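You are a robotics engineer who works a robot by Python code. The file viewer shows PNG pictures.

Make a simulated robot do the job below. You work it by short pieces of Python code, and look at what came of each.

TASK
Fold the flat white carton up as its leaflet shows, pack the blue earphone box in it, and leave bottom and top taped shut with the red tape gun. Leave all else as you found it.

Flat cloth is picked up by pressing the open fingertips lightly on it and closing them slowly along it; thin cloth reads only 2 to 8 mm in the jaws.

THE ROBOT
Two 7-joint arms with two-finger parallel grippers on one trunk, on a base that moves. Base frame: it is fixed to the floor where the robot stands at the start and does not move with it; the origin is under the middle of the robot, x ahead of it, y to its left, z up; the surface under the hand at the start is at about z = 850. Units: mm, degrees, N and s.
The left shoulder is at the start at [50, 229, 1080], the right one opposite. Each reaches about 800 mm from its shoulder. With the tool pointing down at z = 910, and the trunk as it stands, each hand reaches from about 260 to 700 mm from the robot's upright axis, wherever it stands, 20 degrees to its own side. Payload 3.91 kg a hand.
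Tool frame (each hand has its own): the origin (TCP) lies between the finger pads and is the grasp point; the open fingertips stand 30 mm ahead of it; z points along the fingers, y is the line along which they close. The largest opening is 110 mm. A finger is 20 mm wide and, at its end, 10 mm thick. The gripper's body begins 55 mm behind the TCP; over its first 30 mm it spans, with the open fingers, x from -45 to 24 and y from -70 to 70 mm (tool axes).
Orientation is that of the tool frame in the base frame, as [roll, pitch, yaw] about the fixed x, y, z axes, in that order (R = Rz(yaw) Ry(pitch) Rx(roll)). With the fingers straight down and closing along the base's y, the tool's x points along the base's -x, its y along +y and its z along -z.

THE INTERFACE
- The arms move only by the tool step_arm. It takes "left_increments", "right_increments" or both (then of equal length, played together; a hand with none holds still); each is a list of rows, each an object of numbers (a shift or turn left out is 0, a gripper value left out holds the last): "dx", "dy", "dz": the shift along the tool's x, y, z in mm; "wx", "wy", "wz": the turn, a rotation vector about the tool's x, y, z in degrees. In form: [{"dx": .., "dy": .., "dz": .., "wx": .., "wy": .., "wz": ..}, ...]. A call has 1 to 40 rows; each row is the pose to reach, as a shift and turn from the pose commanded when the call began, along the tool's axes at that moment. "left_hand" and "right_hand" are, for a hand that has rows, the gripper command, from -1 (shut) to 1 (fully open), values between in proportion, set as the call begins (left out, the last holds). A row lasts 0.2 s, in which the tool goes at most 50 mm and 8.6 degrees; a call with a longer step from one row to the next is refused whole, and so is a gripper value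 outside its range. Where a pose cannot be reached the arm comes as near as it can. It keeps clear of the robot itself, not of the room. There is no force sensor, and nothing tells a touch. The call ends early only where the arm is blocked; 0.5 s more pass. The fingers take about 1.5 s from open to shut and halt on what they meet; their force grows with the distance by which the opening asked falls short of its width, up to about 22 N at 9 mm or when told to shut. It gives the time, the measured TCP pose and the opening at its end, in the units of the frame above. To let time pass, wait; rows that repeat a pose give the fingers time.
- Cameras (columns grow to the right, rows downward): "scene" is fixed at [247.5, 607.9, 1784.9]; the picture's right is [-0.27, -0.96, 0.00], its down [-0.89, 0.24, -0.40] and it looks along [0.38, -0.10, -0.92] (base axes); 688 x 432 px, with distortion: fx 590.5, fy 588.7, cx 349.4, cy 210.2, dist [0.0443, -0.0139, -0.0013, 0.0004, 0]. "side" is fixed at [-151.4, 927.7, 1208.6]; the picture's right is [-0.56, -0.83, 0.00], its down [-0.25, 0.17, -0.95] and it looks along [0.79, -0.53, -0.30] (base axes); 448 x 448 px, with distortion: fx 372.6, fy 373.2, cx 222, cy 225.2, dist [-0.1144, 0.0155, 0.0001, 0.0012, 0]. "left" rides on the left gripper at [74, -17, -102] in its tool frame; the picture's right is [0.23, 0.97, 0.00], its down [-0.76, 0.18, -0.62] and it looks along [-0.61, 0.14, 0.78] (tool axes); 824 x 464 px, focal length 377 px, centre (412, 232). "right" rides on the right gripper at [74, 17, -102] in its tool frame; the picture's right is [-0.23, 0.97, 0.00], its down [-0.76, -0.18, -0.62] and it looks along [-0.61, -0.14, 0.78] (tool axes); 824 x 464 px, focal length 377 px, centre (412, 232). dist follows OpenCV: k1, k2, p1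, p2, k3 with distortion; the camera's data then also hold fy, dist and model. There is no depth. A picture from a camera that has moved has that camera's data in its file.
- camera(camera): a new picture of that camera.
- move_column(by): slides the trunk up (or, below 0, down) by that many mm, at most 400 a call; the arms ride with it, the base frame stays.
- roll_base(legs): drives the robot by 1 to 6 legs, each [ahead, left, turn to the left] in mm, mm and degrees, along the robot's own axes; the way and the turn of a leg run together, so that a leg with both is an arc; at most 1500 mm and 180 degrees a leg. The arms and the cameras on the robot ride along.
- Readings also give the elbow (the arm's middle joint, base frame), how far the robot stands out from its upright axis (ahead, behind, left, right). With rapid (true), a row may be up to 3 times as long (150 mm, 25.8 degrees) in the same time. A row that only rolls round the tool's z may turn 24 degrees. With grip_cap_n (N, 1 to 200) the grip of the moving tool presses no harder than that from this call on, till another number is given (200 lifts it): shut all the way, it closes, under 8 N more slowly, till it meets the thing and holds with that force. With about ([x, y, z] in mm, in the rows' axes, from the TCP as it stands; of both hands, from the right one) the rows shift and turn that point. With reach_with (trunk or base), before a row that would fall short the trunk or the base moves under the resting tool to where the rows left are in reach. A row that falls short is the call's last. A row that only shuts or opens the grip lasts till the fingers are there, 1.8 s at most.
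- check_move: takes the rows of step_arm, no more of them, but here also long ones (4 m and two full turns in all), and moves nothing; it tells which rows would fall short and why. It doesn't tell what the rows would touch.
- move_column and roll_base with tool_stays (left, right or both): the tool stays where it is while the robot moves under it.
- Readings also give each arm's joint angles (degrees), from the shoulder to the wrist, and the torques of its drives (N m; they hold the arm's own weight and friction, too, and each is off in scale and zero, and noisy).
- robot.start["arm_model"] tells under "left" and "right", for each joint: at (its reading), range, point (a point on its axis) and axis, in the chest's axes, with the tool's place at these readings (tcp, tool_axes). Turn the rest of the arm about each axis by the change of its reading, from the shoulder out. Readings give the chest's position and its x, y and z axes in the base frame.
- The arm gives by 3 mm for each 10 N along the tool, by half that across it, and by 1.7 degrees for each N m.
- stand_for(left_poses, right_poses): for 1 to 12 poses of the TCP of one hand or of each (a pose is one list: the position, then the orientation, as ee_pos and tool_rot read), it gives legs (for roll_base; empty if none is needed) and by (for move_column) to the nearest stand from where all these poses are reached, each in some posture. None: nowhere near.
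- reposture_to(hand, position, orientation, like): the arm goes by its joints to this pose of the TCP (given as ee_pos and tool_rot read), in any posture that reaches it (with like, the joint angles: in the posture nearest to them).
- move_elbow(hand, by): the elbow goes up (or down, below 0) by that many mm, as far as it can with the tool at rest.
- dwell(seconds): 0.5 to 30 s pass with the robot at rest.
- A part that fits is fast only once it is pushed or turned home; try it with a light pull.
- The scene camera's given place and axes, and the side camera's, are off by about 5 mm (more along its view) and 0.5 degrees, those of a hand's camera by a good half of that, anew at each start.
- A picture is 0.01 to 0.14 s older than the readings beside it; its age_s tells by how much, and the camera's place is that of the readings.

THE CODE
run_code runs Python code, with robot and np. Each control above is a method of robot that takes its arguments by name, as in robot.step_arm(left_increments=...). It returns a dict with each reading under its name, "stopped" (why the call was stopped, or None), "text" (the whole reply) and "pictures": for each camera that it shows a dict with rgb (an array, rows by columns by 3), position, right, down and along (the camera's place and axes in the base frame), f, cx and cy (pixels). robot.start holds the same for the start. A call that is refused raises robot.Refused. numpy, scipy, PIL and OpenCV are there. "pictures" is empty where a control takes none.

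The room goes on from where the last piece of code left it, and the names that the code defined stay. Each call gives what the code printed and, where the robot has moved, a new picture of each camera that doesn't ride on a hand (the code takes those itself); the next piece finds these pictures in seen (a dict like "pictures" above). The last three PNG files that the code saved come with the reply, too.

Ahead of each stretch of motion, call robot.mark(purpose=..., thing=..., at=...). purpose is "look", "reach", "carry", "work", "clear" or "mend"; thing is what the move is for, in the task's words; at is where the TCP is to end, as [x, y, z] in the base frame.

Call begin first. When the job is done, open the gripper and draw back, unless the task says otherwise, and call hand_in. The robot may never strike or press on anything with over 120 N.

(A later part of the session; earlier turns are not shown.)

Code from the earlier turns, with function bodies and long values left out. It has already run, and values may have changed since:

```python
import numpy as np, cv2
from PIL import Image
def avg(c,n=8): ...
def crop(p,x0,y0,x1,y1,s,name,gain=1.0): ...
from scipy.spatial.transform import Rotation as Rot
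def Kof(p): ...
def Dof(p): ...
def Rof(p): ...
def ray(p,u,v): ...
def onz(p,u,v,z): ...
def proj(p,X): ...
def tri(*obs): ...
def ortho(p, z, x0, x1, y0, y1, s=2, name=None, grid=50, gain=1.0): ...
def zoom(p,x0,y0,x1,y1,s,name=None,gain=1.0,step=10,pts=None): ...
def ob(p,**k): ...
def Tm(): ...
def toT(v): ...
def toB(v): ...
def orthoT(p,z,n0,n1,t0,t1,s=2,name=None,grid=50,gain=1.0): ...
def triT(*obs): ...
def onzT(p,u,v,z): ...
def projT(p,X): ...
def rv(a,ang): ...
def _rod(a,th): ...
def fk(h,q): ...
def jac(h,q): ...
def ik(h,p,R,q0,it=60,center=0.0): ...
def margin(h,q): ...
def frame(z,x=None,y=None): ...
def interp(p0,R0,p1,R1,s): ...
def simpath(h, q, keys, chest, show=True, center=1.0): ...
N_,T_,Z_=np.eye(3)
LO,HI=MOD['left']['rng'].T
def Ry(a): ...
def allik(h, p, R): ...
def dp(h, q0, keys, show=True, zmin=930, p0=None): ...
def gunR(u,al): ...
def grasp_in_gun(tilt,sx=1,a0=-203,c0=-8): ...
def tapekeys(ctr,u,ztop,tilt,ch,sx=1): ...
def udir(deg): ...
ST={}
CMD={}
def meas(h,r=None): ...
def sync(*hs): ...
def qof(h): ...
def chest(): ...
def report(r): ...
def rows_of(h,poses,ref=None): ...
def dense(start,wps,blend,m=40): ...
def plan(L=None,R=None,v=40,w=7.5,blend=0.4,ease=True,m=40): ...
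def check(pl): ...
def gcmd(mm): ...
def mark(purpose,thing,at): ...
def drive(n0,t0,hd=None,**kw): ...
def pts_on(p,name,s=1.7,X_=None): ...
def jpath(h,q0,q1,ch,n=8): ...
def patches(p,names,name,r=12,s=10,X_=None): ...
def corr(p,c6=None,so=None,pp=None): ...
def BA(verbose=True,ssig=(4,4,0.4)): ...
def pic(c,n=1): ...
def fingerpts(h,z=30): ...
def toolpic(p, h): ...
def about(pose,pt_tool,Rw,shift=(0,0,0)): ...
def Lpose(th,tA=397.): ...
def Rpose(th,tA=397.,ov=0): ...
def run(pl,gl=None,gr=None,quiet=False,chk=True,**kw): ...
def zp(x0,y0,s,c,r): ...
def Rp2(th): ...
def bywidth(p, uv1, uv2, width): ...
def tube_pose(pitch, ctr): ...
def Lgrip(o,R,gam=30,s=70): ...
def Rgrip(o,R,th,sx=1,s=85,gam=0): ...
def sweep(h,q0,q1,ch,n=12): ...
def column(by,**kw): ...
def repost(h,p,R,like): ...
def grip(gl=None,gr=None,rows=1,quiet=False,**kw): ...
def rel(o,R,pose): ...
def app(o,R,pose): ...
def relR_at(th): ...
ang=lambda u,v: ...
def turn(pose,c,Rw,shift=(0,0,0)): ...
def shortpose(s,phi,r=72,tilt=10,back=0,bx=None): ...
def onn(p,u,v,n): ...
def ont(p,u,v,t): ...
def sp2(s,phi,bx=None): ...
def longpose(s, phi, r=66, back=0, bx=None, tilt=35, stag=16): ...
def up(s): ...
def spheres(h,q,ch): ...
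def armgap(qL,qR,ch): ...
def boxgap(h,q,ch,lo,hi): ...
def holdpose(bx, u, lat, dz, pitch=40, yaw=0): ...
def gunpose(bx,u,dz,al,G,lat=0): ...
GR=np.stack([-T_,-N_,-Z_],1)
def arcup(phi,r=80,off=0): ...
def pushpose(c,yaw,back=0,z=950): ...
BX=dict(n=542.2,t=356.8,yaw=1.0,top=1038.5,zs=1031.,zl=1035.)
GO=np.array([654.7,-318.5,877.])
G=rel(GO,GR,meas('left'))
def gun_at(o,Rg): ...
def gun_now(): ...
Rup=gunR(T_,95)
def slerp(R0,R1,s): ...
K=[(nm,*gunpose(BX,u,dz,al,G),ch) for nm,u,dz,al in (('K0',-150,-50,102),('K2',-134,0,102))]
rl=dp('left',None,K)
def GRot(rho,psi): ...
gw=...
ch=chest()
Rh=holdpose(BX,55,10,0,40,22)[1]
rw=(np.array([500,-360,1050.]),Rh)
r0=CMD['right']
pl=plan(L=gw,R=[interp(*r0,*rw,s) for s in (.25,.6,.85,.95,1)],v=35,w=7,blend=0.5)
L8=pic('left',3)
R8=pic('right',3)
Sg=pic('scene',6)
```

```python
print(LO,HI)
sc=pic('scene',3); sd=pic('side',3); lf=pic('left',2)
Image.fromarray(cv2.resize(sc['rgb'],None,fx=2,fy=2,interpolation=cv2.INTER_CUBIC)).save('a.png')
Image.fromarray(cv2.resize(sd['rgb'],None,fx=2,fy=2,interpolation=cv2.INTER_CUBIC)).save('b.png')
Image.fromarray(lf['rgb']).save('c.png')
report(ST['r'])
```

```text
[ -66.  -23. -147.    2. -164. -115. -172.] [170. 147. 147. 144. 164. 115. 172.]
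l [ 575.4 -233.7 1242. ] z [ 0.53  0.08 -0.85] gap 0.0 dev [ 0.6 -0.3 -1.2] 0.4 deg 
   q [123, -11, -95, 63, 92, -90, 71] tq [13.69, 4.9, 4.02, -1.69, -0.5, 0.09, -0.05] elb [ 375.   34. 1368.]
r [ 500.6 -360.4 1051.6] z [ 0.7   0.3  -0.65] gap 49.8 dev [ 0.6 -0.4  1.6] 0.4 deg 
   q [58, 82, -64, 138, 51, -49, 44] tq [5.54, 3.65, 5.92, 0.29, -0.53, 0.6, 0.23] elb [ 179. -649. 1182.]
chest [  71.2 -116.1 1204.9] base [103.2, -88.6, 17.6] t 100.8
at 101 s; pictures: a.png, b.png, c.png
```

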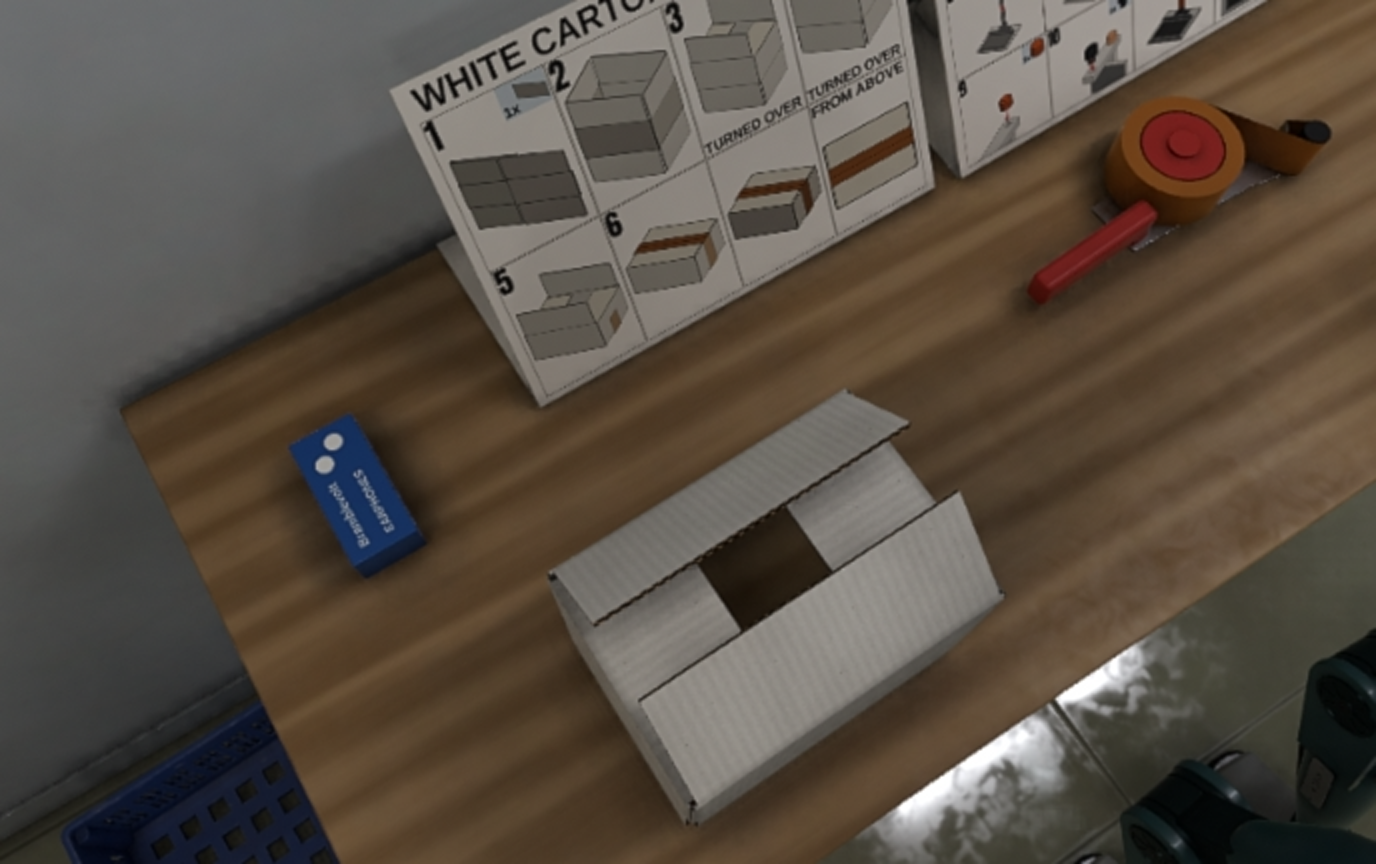

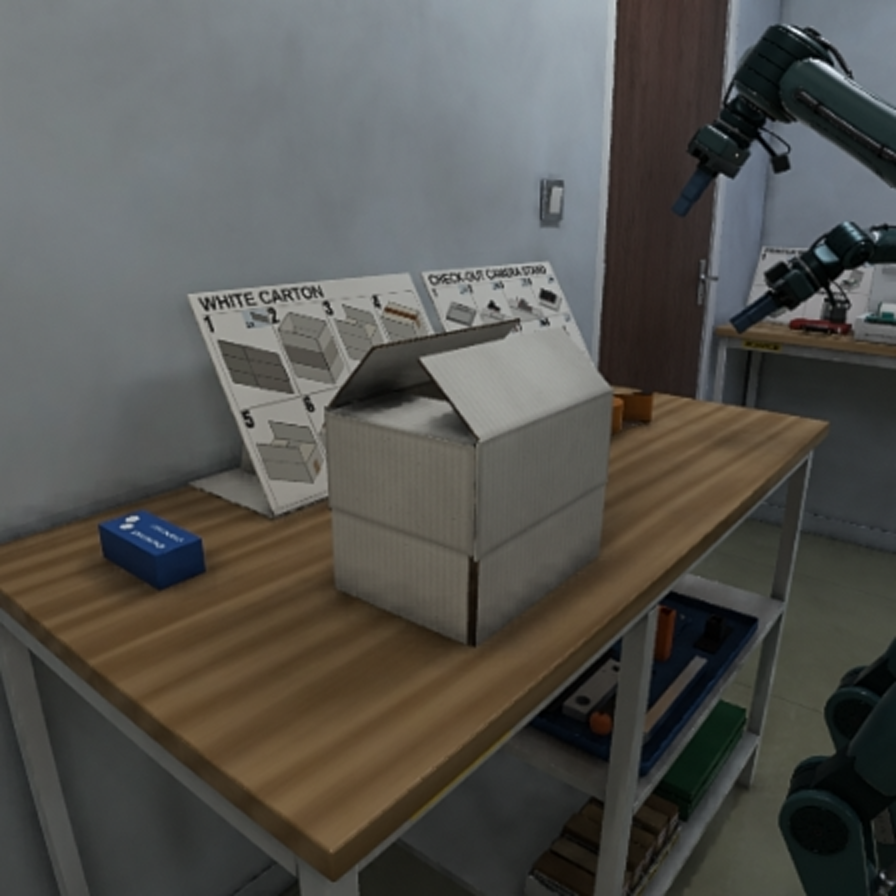

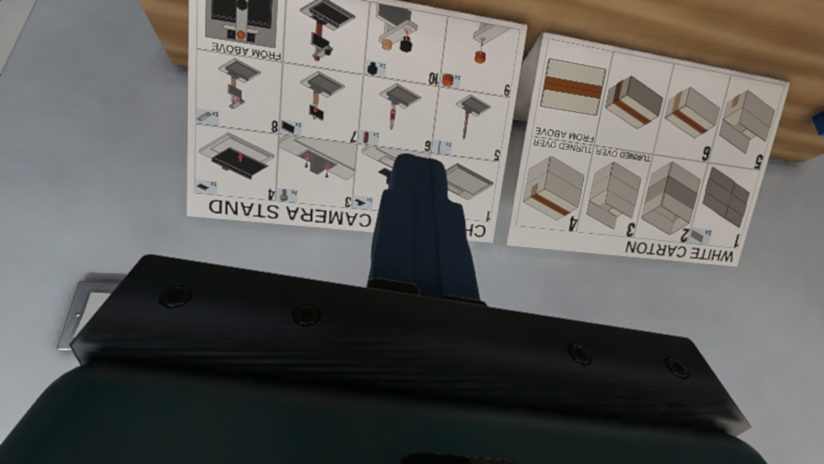

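```python
zoom(sc,500,30,688,170,6,'a.png',gain=1.5)
rt=pic('right',2); Image.fromarray(rt['rgb']).save('b.png')
orthoT(sc,880,600,800,-380,20,3,'c.png',gain=1.4)
print(meas('left'),meas('right'))
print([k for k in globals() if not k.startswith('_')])
```

```text
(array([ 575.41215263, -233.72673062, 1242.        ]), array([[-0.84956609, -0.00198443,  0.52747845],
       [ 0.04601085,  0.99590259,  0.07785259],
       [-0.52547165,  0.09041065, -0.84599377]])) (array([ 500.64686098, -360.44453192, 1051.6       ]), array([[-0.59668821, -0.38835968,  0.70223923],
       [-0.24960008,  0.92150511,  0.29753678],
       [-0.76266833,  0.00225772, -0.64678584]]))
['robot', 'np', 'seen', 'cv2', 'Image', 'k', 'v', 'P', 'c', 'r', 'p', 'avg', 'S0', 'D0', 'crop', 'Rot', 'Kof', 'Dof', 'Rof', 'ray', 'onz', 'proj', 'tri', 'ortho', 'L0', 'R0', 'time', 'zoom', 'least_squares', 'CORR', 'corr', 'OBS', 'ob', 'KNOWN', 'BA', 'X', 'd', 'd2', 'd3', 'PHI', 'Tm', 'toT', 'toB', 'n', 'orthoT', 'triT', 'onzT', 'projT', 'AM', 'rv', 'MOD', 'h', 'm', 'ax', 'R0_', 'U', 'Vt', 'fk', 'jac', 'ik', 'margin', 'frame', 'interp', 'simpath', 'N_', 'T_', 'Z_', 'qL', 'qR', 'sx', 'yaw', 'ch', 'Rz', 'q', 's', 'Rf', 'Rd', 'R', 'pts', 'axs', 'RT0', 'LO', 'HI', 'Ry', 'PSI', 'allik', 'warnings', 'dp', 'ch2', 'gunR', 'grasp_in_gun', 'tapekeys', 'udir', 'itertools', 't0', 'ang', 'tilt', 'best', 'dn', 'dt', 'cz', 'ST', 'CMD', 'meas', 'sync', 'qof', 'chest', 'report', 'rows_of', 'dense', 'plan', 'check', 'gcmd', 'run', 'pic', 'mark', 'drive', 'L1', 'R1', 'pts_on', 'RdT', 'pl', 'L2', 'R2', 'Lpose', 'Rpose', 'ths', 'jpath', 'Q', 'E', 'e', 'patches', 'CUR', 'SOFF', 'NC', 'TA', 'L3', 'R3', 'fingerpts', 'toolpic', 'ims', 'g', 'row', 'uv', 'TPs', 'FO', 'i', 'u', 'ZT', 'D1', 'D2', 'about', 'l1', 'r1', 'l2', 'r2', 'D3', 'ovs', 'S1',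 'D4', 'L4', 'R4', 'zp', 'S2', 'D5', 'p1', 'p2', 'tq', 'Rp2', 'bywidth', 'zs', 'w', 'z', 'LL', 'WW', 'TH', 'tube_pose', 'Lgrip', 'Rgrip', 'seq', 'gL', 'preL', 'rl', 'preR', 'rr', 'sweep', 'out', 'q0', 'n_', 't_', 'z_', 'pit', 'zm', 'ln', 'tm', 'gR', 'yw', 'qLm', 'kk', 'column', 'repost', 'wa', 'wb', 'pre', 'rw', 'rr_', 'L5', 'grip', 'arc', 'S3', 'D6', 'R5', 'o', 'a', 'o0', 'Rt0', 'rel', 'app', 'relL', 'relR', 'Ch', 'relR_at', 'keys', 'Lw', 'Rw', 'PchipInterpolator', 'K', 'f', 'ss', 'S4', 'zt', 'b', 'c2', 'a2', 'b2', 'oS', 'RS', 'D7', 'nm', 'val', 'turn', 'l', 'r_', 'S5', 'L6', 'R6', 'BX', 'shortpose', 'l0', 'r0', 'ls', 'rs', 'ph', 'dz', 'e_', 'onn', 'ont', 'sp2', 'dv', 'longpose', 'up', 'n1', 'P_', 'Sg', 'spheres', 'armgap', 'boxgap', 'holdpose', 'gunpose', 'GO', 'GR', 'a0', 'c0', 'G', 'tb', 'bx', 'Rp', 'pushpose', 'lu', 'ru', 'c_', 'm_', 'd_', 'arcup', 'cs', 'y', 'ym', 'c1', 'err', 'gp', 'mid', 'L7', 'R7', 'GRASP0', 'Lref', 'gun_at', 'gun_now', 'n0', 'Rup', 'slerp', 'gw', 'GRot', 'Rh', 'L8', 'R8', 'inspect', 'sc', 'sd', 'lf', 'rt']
at 101 s; pictures: a.png, b.png, c.png
```

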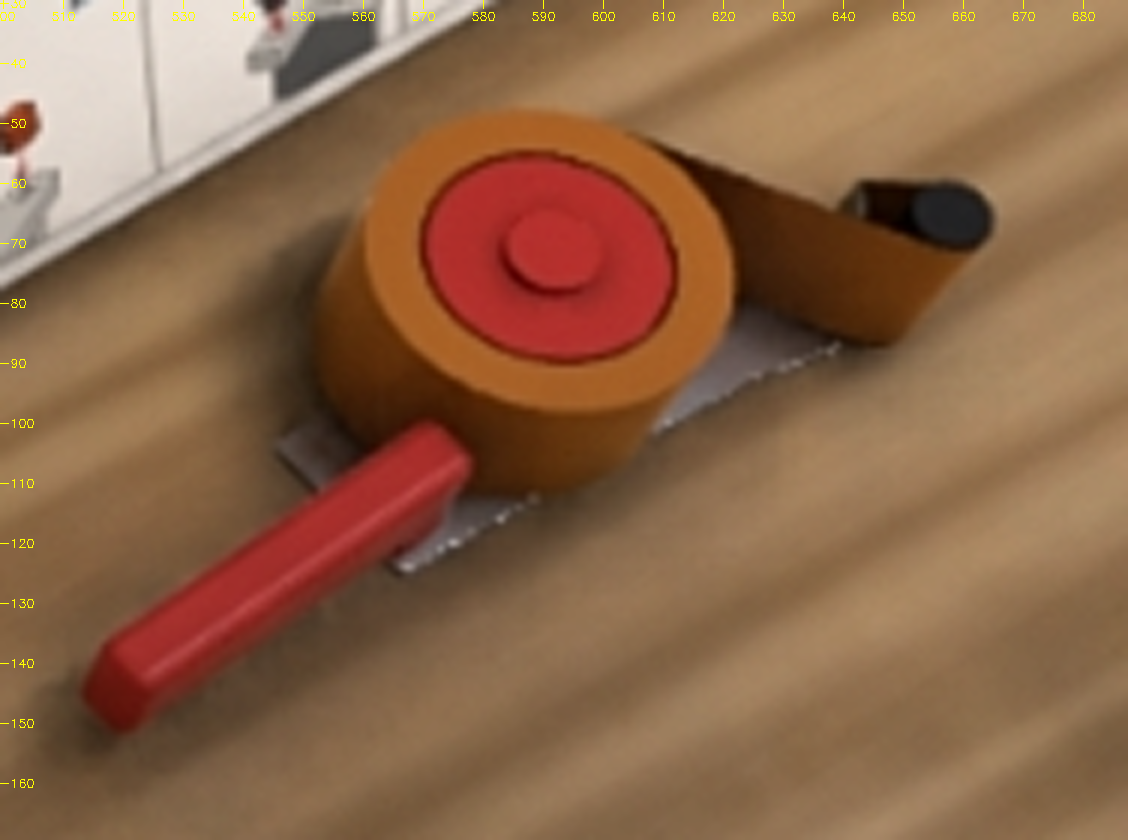

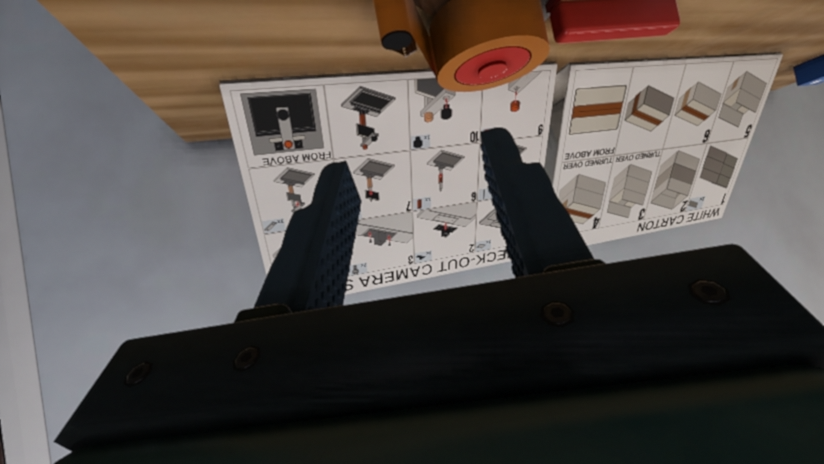

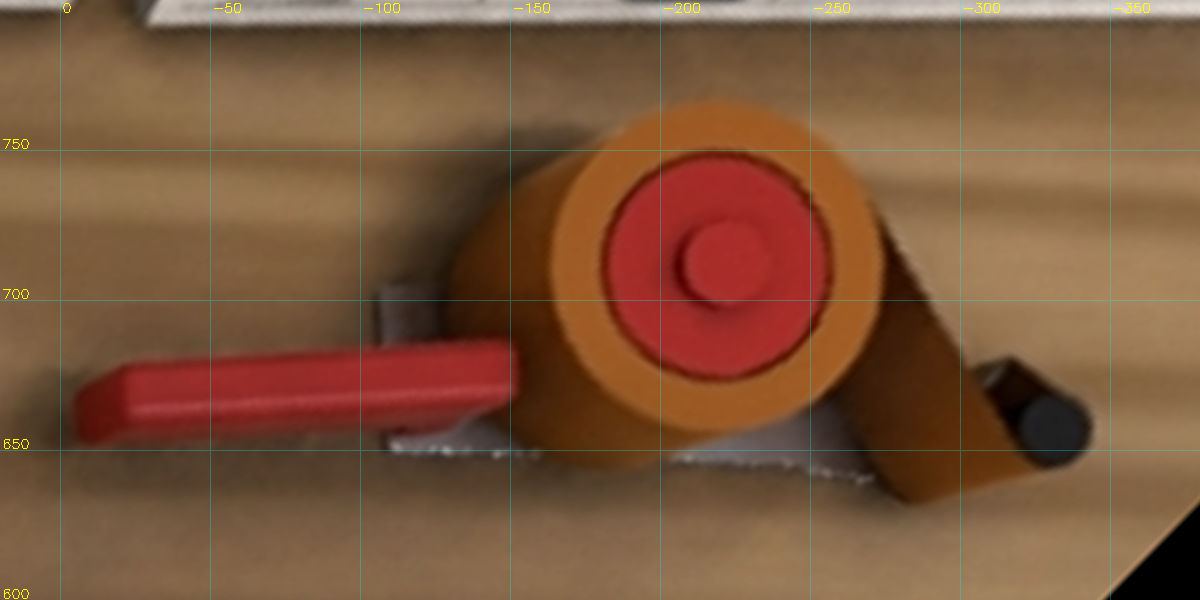

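```python
GOn=np.array([653.5,-310.5,877.]); GRn=rv(Z_,3.7)@GR
print('handle ends',GOn+GRn@np.array([-295,-32,0]),GOn+GRn@np.array([-167,-32,0]),'roll',GOn+GRn@np.array([-105,-57,0]))
G=grasp_in_gun(52,-1,-192,-3)
g0=app(GOn,GRn,G); print(g0)
def pivot(rho,o=None,Rg=None,low=0):
    o=GOn if o is None else o; Rg=GRn if Rg is None else Rg
    pv=o+Rg@np.array([8,0,29.5]); Rw=rv(-Rg[:,1],rho)
    return pv+Rw@(o-pv)-low*Z_, Rw@Rg
for cz in (1205,1160):
    ch=np.array([71.2,-116.1,cz])
    keys=[('pre',g0[0]-70*g0[1][:,2]+[0,0,20],g0[1],ch),('grasp',*g0,ch)]
    for rho in (25,50): keys.append(('piv%d'%rho,*gun_at(*pivot(rho)),ch))
    keys+=[('u1',*gun_at((622,-255,925),GRot(70,0)),ch),('u2',*gun_at((572,-180,960),GRot(88,-25)),ch),('u3',*gun_at((562,-165,985),GRot(90,-60)),ch),('u4',*gun_at((577,-180,1000),gunR(T_,95)),ch)]
    res=dp('left',qof('left'),keys)
```

```text
handle ends [666.39626885 -14.04985875 877.        ] [ 674.65640431 -141.78305788  877.        ] roll [ 703.60529787 -202.04051851  877.        ]
(array([ 672.04518098, -116.89969974,  880.        ]), array([[-0.03973006,  0.99791562,  0.05085215],
       [ 0.6143782 ,  0.06453231, -0.78636824],
       [-0.78801075,  0.        , -0.61566148]]))
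left NO SOLUTION on way to piv50 [ 677. -192. 1002.] wrist dist 616
left NO SOLUTION on way to piv50 [ 677. -192. 1002.] wrist dist 617
at 101 s; pictures: none, as the robot has not moved
```

```python
def pivot(rho,o=None,Rg=None,low=0,slide=(0,0,0)):
    o=GOn if o is None else o; Rg=GRn if Rg is None else Rg
    pv=o+Rg@np.array([8,0,29.5]); Rw=rv(-Rg[:,1],rho)
    return pv+Rw@(o-pv)-low*Z_+np.array(slide,float), Rw@Rg
for cz in (1205,):
    ch=np.array([71.2,-116.1,cz])
    keys=[('pre',g0[0]-70*g0[1][:,2]+[0,0,20],g0[1],ch),('grasp',*g0,ch)]
    for rho,s_ in ((15,(0,10,0)),(30,(-5,35,0)),(45,(-15,70,0))): keys.append(('piv%d'%rho,*gun_at(*pivot(rho,slide=s_)),ch))
    keys+=[('u1',*gun_at((615,-205,895),GRot(68,-5)),ch),('u2',*gun_at((585,-175,935),GRot(86,-25)),ch),('u3',*gun_at((565,-165,970),GRot(90,-60)),ch),('u4',*gun_at((560,-180,990),gunR(T_,95)),ch)]
    res=dp('left',qof('left'),keys)
    for k in keys: print(k[0],k[1].round(0))
```

```text
left NO SOLUTION on way to u2 [ 640. -152. 1092.] wrist dist 607
pre [668. -62. 943.]
grasp [ 672. -117.  880.]
piv15 [ 673. -122.  931.]
piv30 [ 670. -125.  976.]
piv45 [ 662. -128. 1012.]
u1 [ 652. -139. 1074.]
u2 [ 617. -179. 1127.]
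u3 [ 578. -193. 1162.]
u4 [ 557. -228. 1179.]
at 101 s; pictures: none, as the robot has not moved
```

```python
ch=np.array([71.2,-116.1,1205])
def liftkeys():
    K=[]
    for rho,s_ in ((15,(0,10,0)),(30,(-10,35,0)),(45,(-30,72,0))): K.append(('piv%d'%rho,)+pivot(rho,slide=s_))
    K+=[('u1',np.array((590,-185,895.)),GRot(68,-2)),('u2',np.array((560,-150,930.)),GRot(86,-25)),('u3',np.array((548,-150,968.)),GRot(90,-60)),('u4',np.array((548,-175,990.)),gunR(T_,95))]
    return K
keys=[('pre',g0[0]-70*g0[1][:,2]+[0,0,20],g0[1],ch),('grasp',*g0,ch)]+[(k[0],*gun_at(k[1],k[2]),ch) for k in liftkeys()]
res=dp('left',qof('left'),keys)
for k in keys: print(k[0],k[1].round(0), round(np.linalg.norm(k[1]-190*k[2][:,2]-ch-[50,229,0])))
# taping check with this grasp
for n0,t0 in ((37,215),(60,215),(37,260)):
    ch2=np.array([n0,t0,1205.]); print(n0,t0)
    kk=[('st',*gunpose(BX,-134,-50,102,G),ch2),('edge',*gunpose(BX,-130,10,95,G),ch2),('m50',*gunpose(BX,-50,12,90,G),ch2),('p50',*gunpose(BX,50,12,75,G),ch2),('end',*gunpose(BX,122,12,50,G),ch2),('down',*gunpose(BX,134,-62,35,G),ch2),('cut',*gunpose(BX,140,-62,65,G),ch2)]
    if res: 
        r2=dp('left',res['u4'],[('u4',keys[-1][1]+ch2-ch,keys[-1][2],ch2)]+kk)
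```

```text
l pre      q [ 60  21 -56  56 103 -67 -70] marg 20 jump 20 elb [ 383  207 1067] wr [ 659   88 1060]
l grasp    q [ 58   9 -56  41 100 -63 -78] marg 32 jump 9 elb [ 389  145 1050] wr [662  33 997]
l piv15    q [ 69  10 -69  49  94 -66 -58] marg 33 jump 20 elb [ 411  151 1099] wr [ 666   -8 1082]
l piv30    q [ 80   8 -81  52  93 -74 -46] marg 31 jump 12 elb [ 427  136 1155] wr [ 660  -54 1152]
l piv45    q [ 90   3 -91  51  95 -84 -38] marg 26 jump 10 elb [ 432  108 1204] wr [ 646 -103 1200]
l u1       q [ 101   -7 -101   46   96 -101  -41] marg 14 jump 9 elb [ 422   55 1259] wr [ 622 -169 1257]
l u2       q [ 111  -16 -109   53   94 -105  -54] marg 7 jump 6 elb [ 398   10 1302] wr [ 548 -250 1279]
l u3       q [ 119   -7 -103   78   86  -95  -69] marg 9 jump 8 elb [ 391   53 1348] wr [ 460 -237 1310]
l u4       q [ 122   -6 -101   84   85  -83  -92] marg 16 jump 8 elb [ 382   59 1366] wr [ 428 -236 1328]
  cost 1800
pre [668. -62. 943.] 557
grasp [ 672. -117.  880.] 585
piv15 [ 673. -122.  931.] 571
piv30 [ 665. -125.  976.] 567
piv45 [ 647. -126. 1012.] 567
u1 [ 623. -117. 1074.] 577
u2 [ 592. -154. 1122.] 565
u3 [ 561. -178. 1160.] 498
u4 [ 545. -223. 1179.] 480
37 215
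l u4       q [119  -6 -98  84  82 -86 -92] marg 17 jump 4 elb [ 356  393 1352] wr [ 394   95 1328]
l st       q [ 115   -2  -98   83   77  -91 -100] marg 21 jump 7 elb [ 367  414 1335] wr [ 426  119 1316]
l edge     q [ 116    6  -87   85   77  -95 -103] marg 20 jump 7 elb [ 366  455 1341] wr [ 426  164 1386]
l m50      q [ 109   24  -78  100   74  -97 -106] marg 18 jump 10 elb [ 360  554 1305] wr [ 424  274 1392]
l p50      q [  84   48  -45  110   73  -98 -121] marg 16 jump 12 elb [ 306  664 1197] wr [ 420  463 1389]
l end      q [  47   50    5  101   81  -98 -142] marg 17 jump 14 elb [ 246  682 1085] wr [ 417  673 1332]
l down     q [  25   43   23   93   86  -91 -156] marg 16 jump 9 elb [ 197  661 1012] wr [ 415  751 1198]
l cut      q [  42   49   -1  110   69  -98 -144] marg 17 jump 11 elb [ 239  677 1067] wr [ 418  611 1299]
  cost 796
60 215
l u4       q [119  -6 -98  84  82 -86 -92] marg 17 jump 4 elb [ 379  393 1352] wr [ 417   95 1328]
l st       q [116  -1 -97  88  78 -93 -96] marg 22 jump 6 elb [ 388  417 1341] wr [ 426  119 1316]
l edge     q [120   7 -90  90  82 -93 -99] marg 22 jump 4 elb [ 378  460 1361] wr [ 426  164 1386]
l m50      q [ 114   26  -82  105   78  -95 -101] marg 20 jump 10 elb [ 371  562 1326] wr [ 424  274 1392]
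l p50      q [  83   50  -43  115   75 -100 -118] marg 15 jump 13 elb [ 322  671 1195] wr [ 420  463 1389]
l end      q [  42   55    7  105   86  -96 -139] marg 16 jump 15 elb [ 244  698 1087] wr [ 417  673 1332]
l down     q [  20   43   28   97   88  -93 -155] marg 17 jump 11 elb [ 204  661 1004] wr [ 415  751 1198]
l cut      q [  38   54    1  115   73  -96 -141] marg 19 jump 12 elb [ 238  694 1073] wr [ 418  611 1299]
  cost 868
37 260
l u4       q [119  -6 -98  84  82 -86 -92] marg 17 jump 4 elb [ 356  438 1352] wr [ 394  140 1328]
l st       q [ 114  -11  -97   73   77  -92 -101] marg 12 jump 11 elb [ 362  413 1327] wr [ 426  119 1316]
l edge     q [ 118   -3  -90   77   80  -92 -103] marg 17 jump 4 elb [ 358  455 1352] wr [ 426  164 1386]
l m50      q [ 114   17  -84   95   77  -94 -102] marg 21 jump 10 elb [ 362  561 1330] wr [ 424  274 1392]
l p50      q [  88   43  -51  110   72  -98 -114] marg 17 jump 11 elb [ 326  687 1211] wr [ 420  463 1389]
l end      q [  49   48    1  106   79  -96 -135] marg 19 jump 14 elb [ 256  719 1082] wr [ 417  673 1332]
l down     q [  23   41   20  101   84  -88 -150] marg 22 jump 10 elb [ 196  696 1000] wr [ 415  751 1198]
l cut      q [  46   47   -8  114   67  -97 -136] marg 18 jump 13 elb [ 253  714 1070] wr [ 418  611 1299]
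  cost 883
at 101 s; pictures: none, as the robot has not moved
```

```python
p,R=meas('left')
P=[p+R@np.array(v,float) for v in ((0,0,0),(0,0,30),(74,-17,-102),(84,-17,-114),(24,70,-55),(24,70,-85),(-45,70,-55),(108,-17,-114),(84,-17,-90))]
uv=np.array([projT(sd,x) for x in P]).reshape(-1,2); print(uv.round(1))
zoom(sd,325,30,415,120,10,'a.png',gain=1.8,pts=uv)
p,R=meas('right')
P=[p+R@np.array(v,float) for v in ((0,0,0),(0,0,30),(74,17,-102),(84,17,-114),(24,70,-55),(24,70,-85),(-45,70,-55))]
uv=np.array([projT(sd,x) for x in P]).reshape(-1,2)
zoom(sd,358,95,448,185,10,'b.png',gain=1.8,pts=uv)
```

```text
[[343.1  97.3]
 [337.4 105.6]
 [384.6  82.2]
 [389.9  80.5]
 [352.3  82.2]
 [358.7  72.9]
 [334.3  69.7]
 [396.5  85. ]
 [384.7  87.6]]
at 101 s; pictures: a.png, b.png
```

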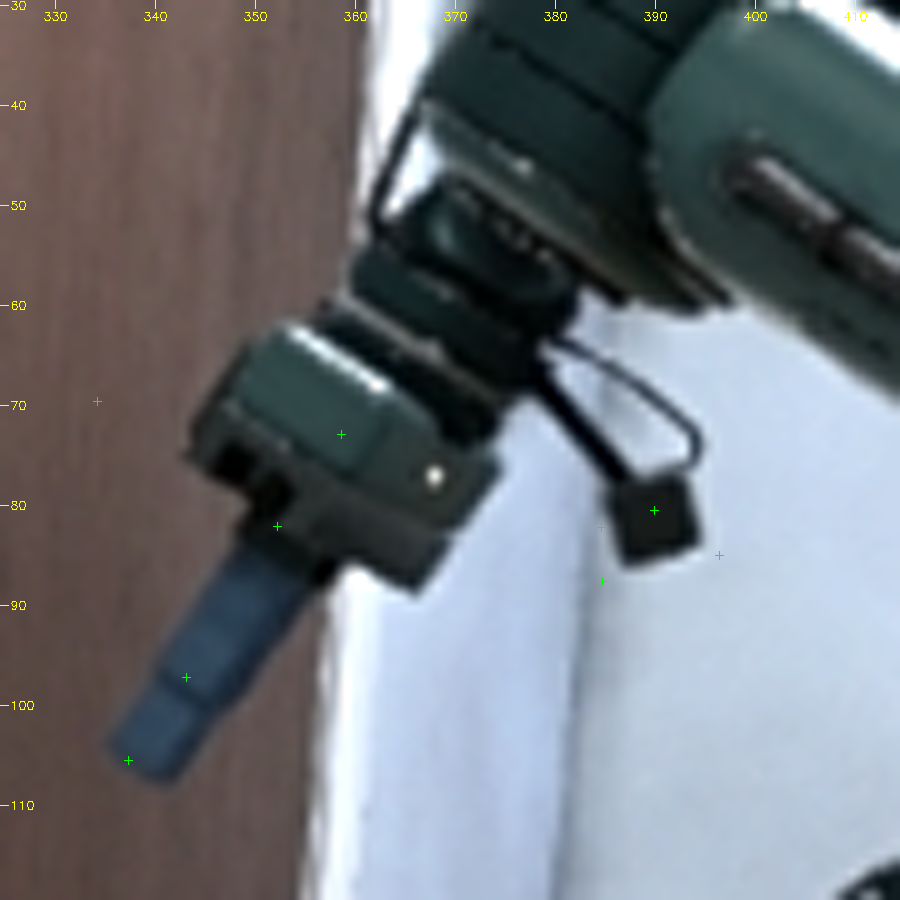

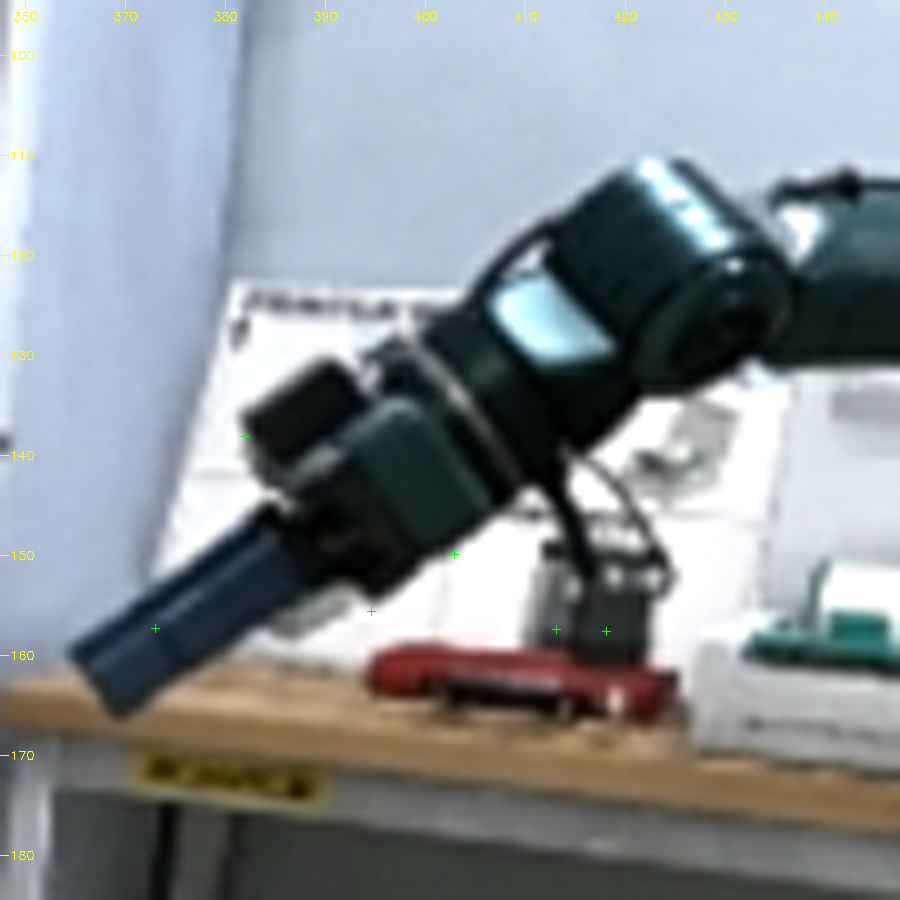

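```python
G=grasp_in_gun(55,-1,-194,-3); G=(np.array([-194,-32,-3.]),G[1])
g0=app(GOn,GRn,G); pre=(g0[0]+[0,6,55],g0[1])
mid=interp(*CMD['left'],*pre,0.7); mid=(mid[0]+[10,0,0],interp(*CMD['left'],*pre,0.8)[1])
res=dp('left',qof('left'),[('mid',*mid,ch),('pre',*pre,ch),('g',*g0,ch)])
pl=plan(L=[mid,pre],v=42,w=8); check(pl)
mark('reach','red tape gun',g0[0])
run(pl,gl=56)
lf=pic('left',2); sc=pic('scene',2)
Image.fromarray(lf['rgb']).save('a.png'); zoom(sc,440,10,688,200,5,'b.png',gain=1.5)
```

```text
l mid      q [ 61  17 -54  77  77 -61 -25] marg 19 jump 20 elb [ 391  188 1071] wr [ 605   -8 1149]
l pre      q [ 56  11 -46  50  93 -68 -71] marg 34 jump 24 elb [ 385  160 1047] wr [ 663   46 1044]
l g        q [ 55   7 -47  40  95 -66 -81] marg 30 jump 11 elb [ 382  137 1039] wr [663  40 989]
  cost 1000
check (13 rows): every row is in reach
l [ 673.8 -105.6  932.2] z [ 0.05 -0.82 -0.57] gap 55.9 dev [ 0.9  3.2 -2.8] 0.4 deg 
   q [67, 17, -74, 50, 121, -57, -75] tq [17.39, 0.09, 4.56, 1.75, 0.36, 0.2, 0.06] elb [ 402.  186. 1090.]
r [ 500.5 -360.5 1051.9] z [ 0.7   0.3  -0.65] gap 49.8 dev [ 0.5 -0.5  1.9] 0.4 deg 
   q [58, 82, -64, 138, 51, -49, 44] tq [6.16, 3.36, 5.68, -0.33, -0.56, 0.76, 0.18] elb [ 179. -649. 1182.]
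chest [  71.2 -116.2 1205. ] base [103.2, -88.6, 17.6] t 103.9
at 104 s; pictures: scene, side, a.png, b.png
```

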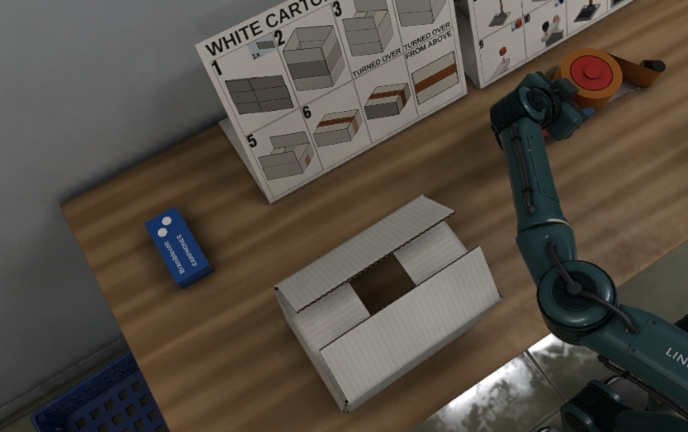

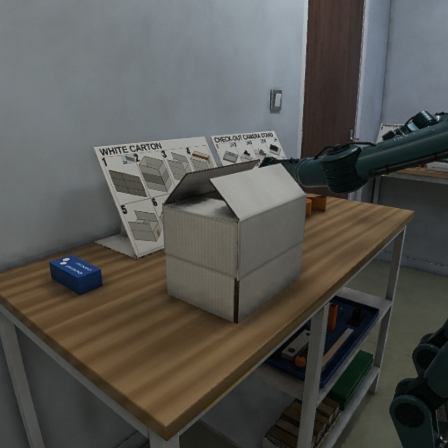

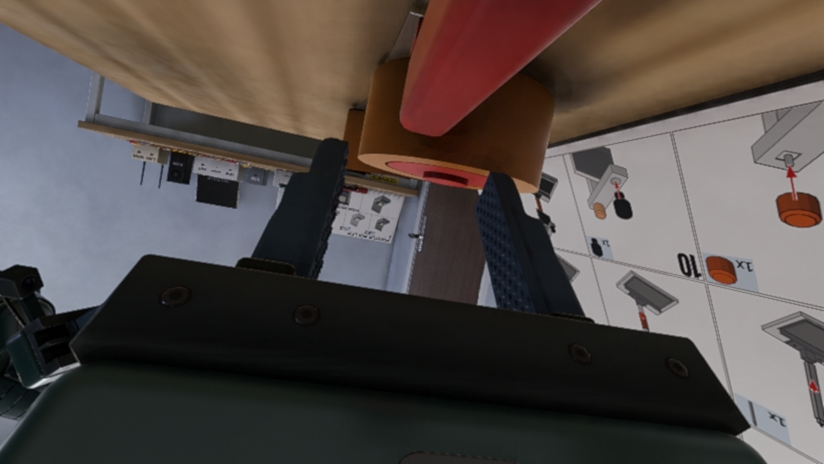

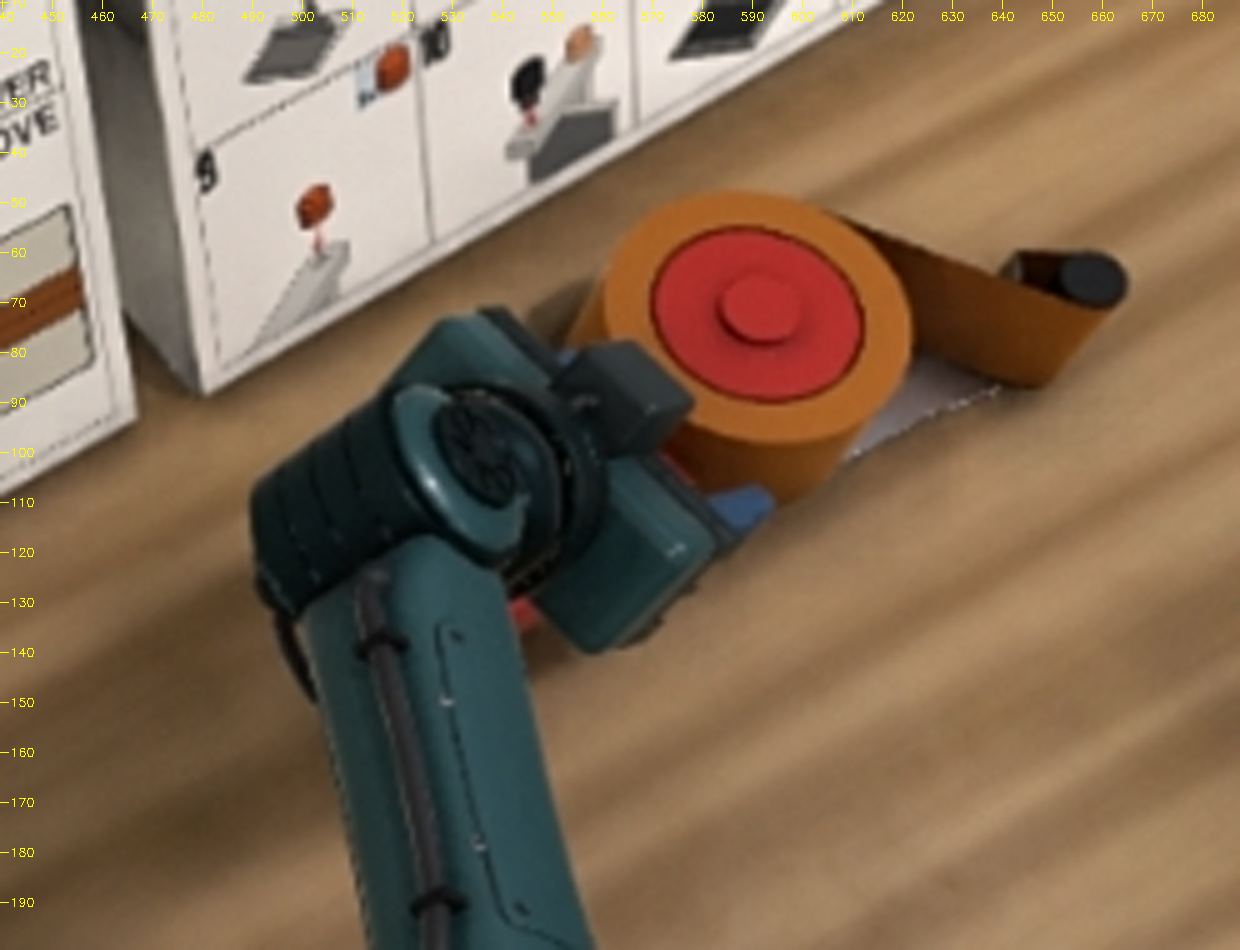

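```python
def gunmodel():
    P=[]
    for a_ in (-167,-200,-230,-260,-295):
        for b_ in (-43,-21):
            for c_ in (-14,19): P.append((a_,b_,c_))
    for th in np.radians(np.arange(0,360,15)):
        for c_ in (-25,25): P.append((-105+54*np.cos(th),-57+54*np.sin(th),c_))
    for th in np.radians(np.arange(0,360,45)):
        for c_ in (-25,25): P.append((12*np.cos(th),12*np.sin(th),c_))
    return np.array(P)
GM=gunmodel()
def gunuv(p,o,Rg):
    X=o+GM@Rg.T; return np.array([projT(p,x) for x in X]).reshape(-1,2)
uv=gunuv(lf,GOn,GRn)
zoom(lf,320,0,620,220,4,'a.png',gain=1.5,pts=uv,step=20)
zoom(sc,540,30,680,140,8,'b.png',gain=1.5,pts=gunuv(sc,GOn,GRn))
```

```text
at 104 s; pictures: a.png, b.png
```

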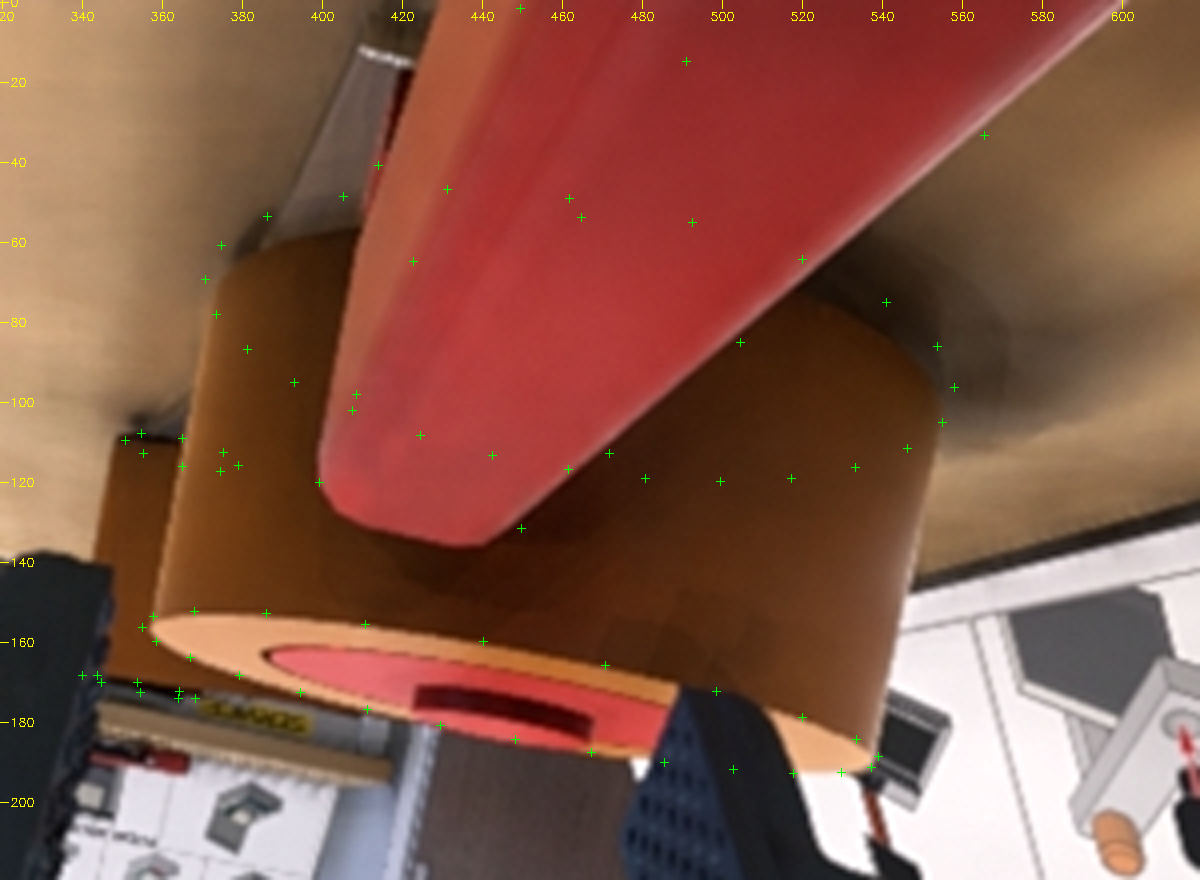

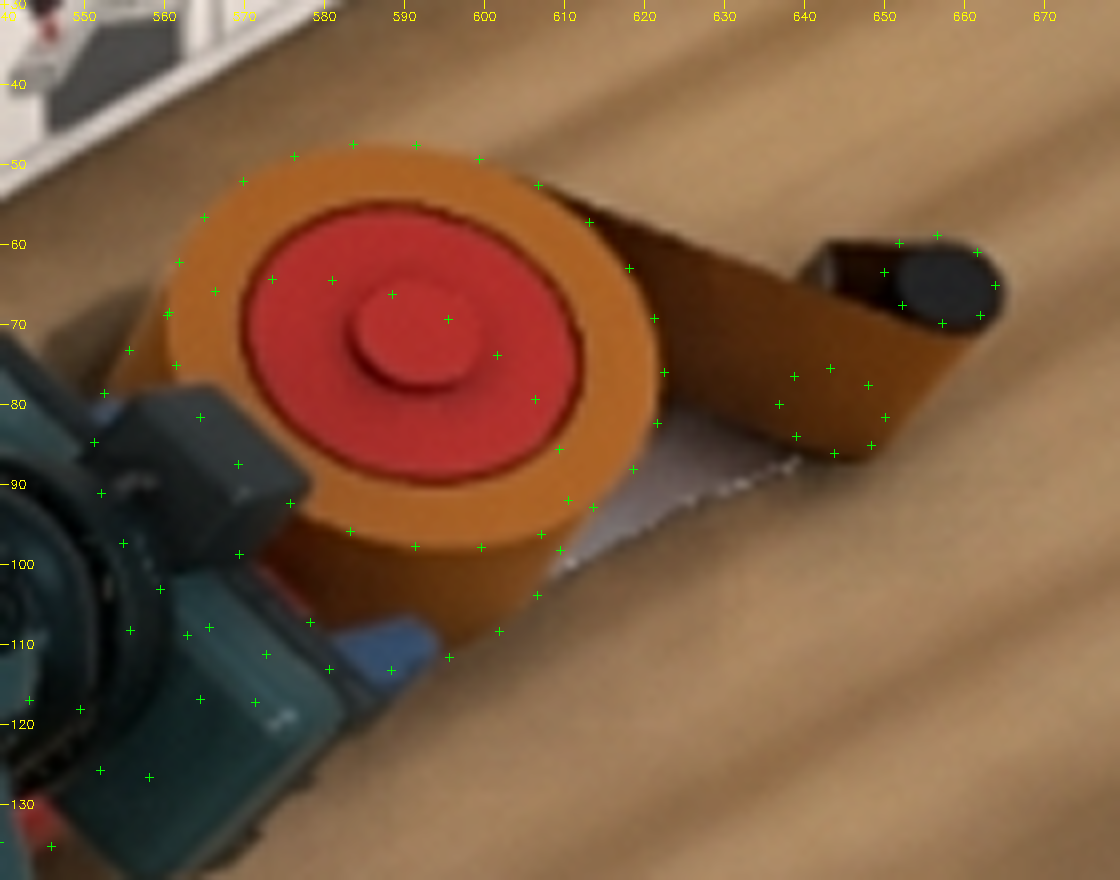

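```python
tg=(g0[0]+[-0.8,-2,2.8],g0[1])
pl=plan(L=[tg],v=22); run(pl)
lf=pic('left',2); print('rel',rel(GOn,GRn,meas('left'))[0].round(1))
Image.fromarray(np.clip(lf['rgb']*1.5,0,255).astype(np.uint8)).save('a.png')
```

```text
l [ 673.5 -113.5  882.2] z [ 0.05 -0.82 -0.58] gap 55.9 dev [ 1.4  3.4 -0.6] 0.2 deg 
   q [63, 11, -72, 40, 120, -58, -83] tq [14.75, -1.22, 2.59, 2.23, 0.23, 0.1, 0.05] elb [ 398.  154. 1069.]
r [ 499.1 -361.1 1053. ] z [ 0.7   0.3  -0.65] gap 49.8 dev [-0.9 -1.1  3. ] 0.4 deg 
   q [58, 82, -64, 138, 51, -49, 44] tq [5.76, 3.81, 5.82, 0.16, -0.51, 0.68, 0.22] elb [ 179. -649. 1182.]
chest [  70.9 -115.9 1205.1] base [103.2, -88.6, 17.6] t 105.3
rel [-195.3  -32.7   -5.2]
at 105 s; pictures: scene, side, a.png
```

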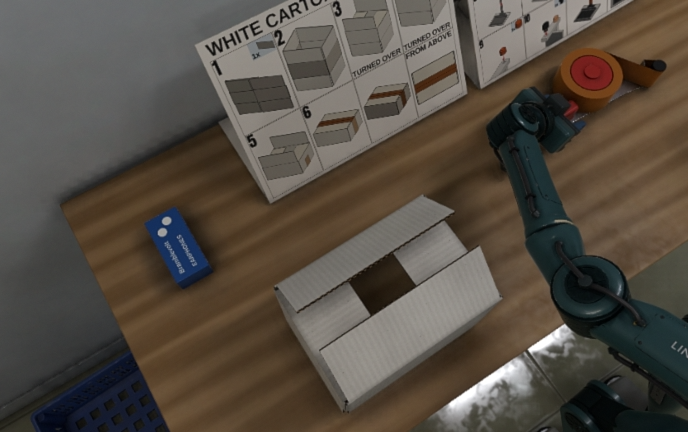

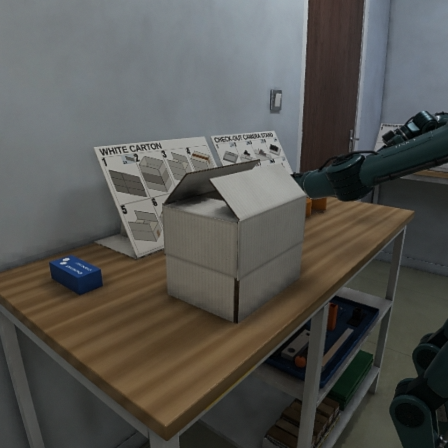

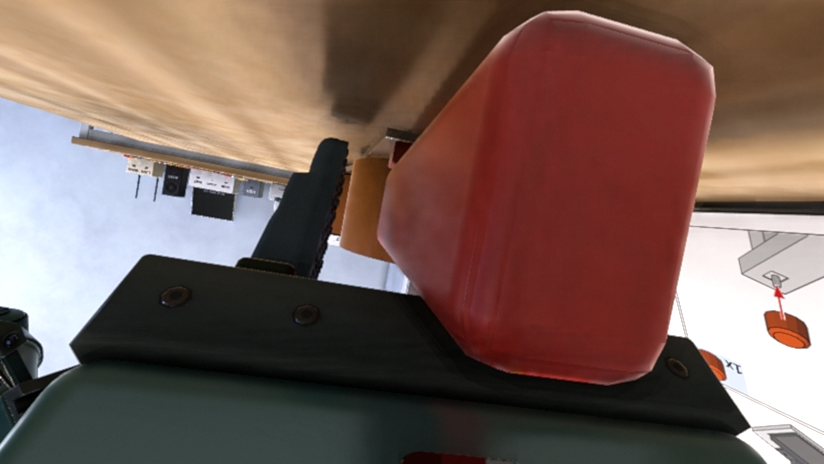

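```python
pL,RL=meas('left')
def toolray(p,u,v,h='left'):
    pc=corr(p); d=ray(pc,u,v); d=d[1] if isinstance(d,tuple) else d
    o=toT(pc['position']); d=Tm().T@np.array(d); pp,RR=meas(h); return RR.T@(o-pp),RR.T@d
for (u,v),y in (((148,255),-70),((690,337),70)):
    o,d=toolray(lf,u,v); print(o.round(1),(o+d*(y-o[1])/d[1]).round(1))
# handle end face corners (sharp-corner extrapolation)
Gm=rel(GOn,GRn,meas('left'))
def gunray(p,u,v,Gm): 
    o,d=toolray(p,u,v); return Gm[0]+Gm[1]@o,Gm[1]@d
for aa in (-290,-295,-298):
    out=[]
    for u,v in ((500,60),(713,100),(560,10),(680,45),(462,330),(668,340),(520,372),(620,384)):
        o,d=gunray(lf,u,v,Gm); out.append((o+d*(aa-o[0])/d[0])[1:].round(1).tolist())
    print(aa,out)
zoom(lf,300,100,500,320,5,'a.png',gain=2,pts=gunuv(lf,GOn,GRn),step=20)
```

```text
[  73.2  -18.7 -101.6] [ -4.6 -70.  -29.3]
[  73.2  -18.7 -101.6] [  9.6  70.  -41.7]
-290 [[-22.6, 10.0], [-42.6, 11.3], [-26.9, 15.2], [-38.3, 15.1], [-23.8, -12.6], [-43.3, -10.7], [-29.7, -15.5], [-39.4, -15.4]]
-295 [[-21.2, 7.7], [-37.9, 8.8], [-24.7, 12.1], [-34.3, 12.0], [-22.2, -11.1], [-38.4, -9.6], [-27.1, -13.6], [-35.2, -13.5]]
-298 [[-20.3, 6.4], [-35.0, 7.3], [-23.4, 10.2], [-31.8, 10.1], [-21.2, -10.3], [-35.5, -8.9], [-25.5, -12.4], [-32.7, -12.4]]
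at 105 s; pictures: a.png
```

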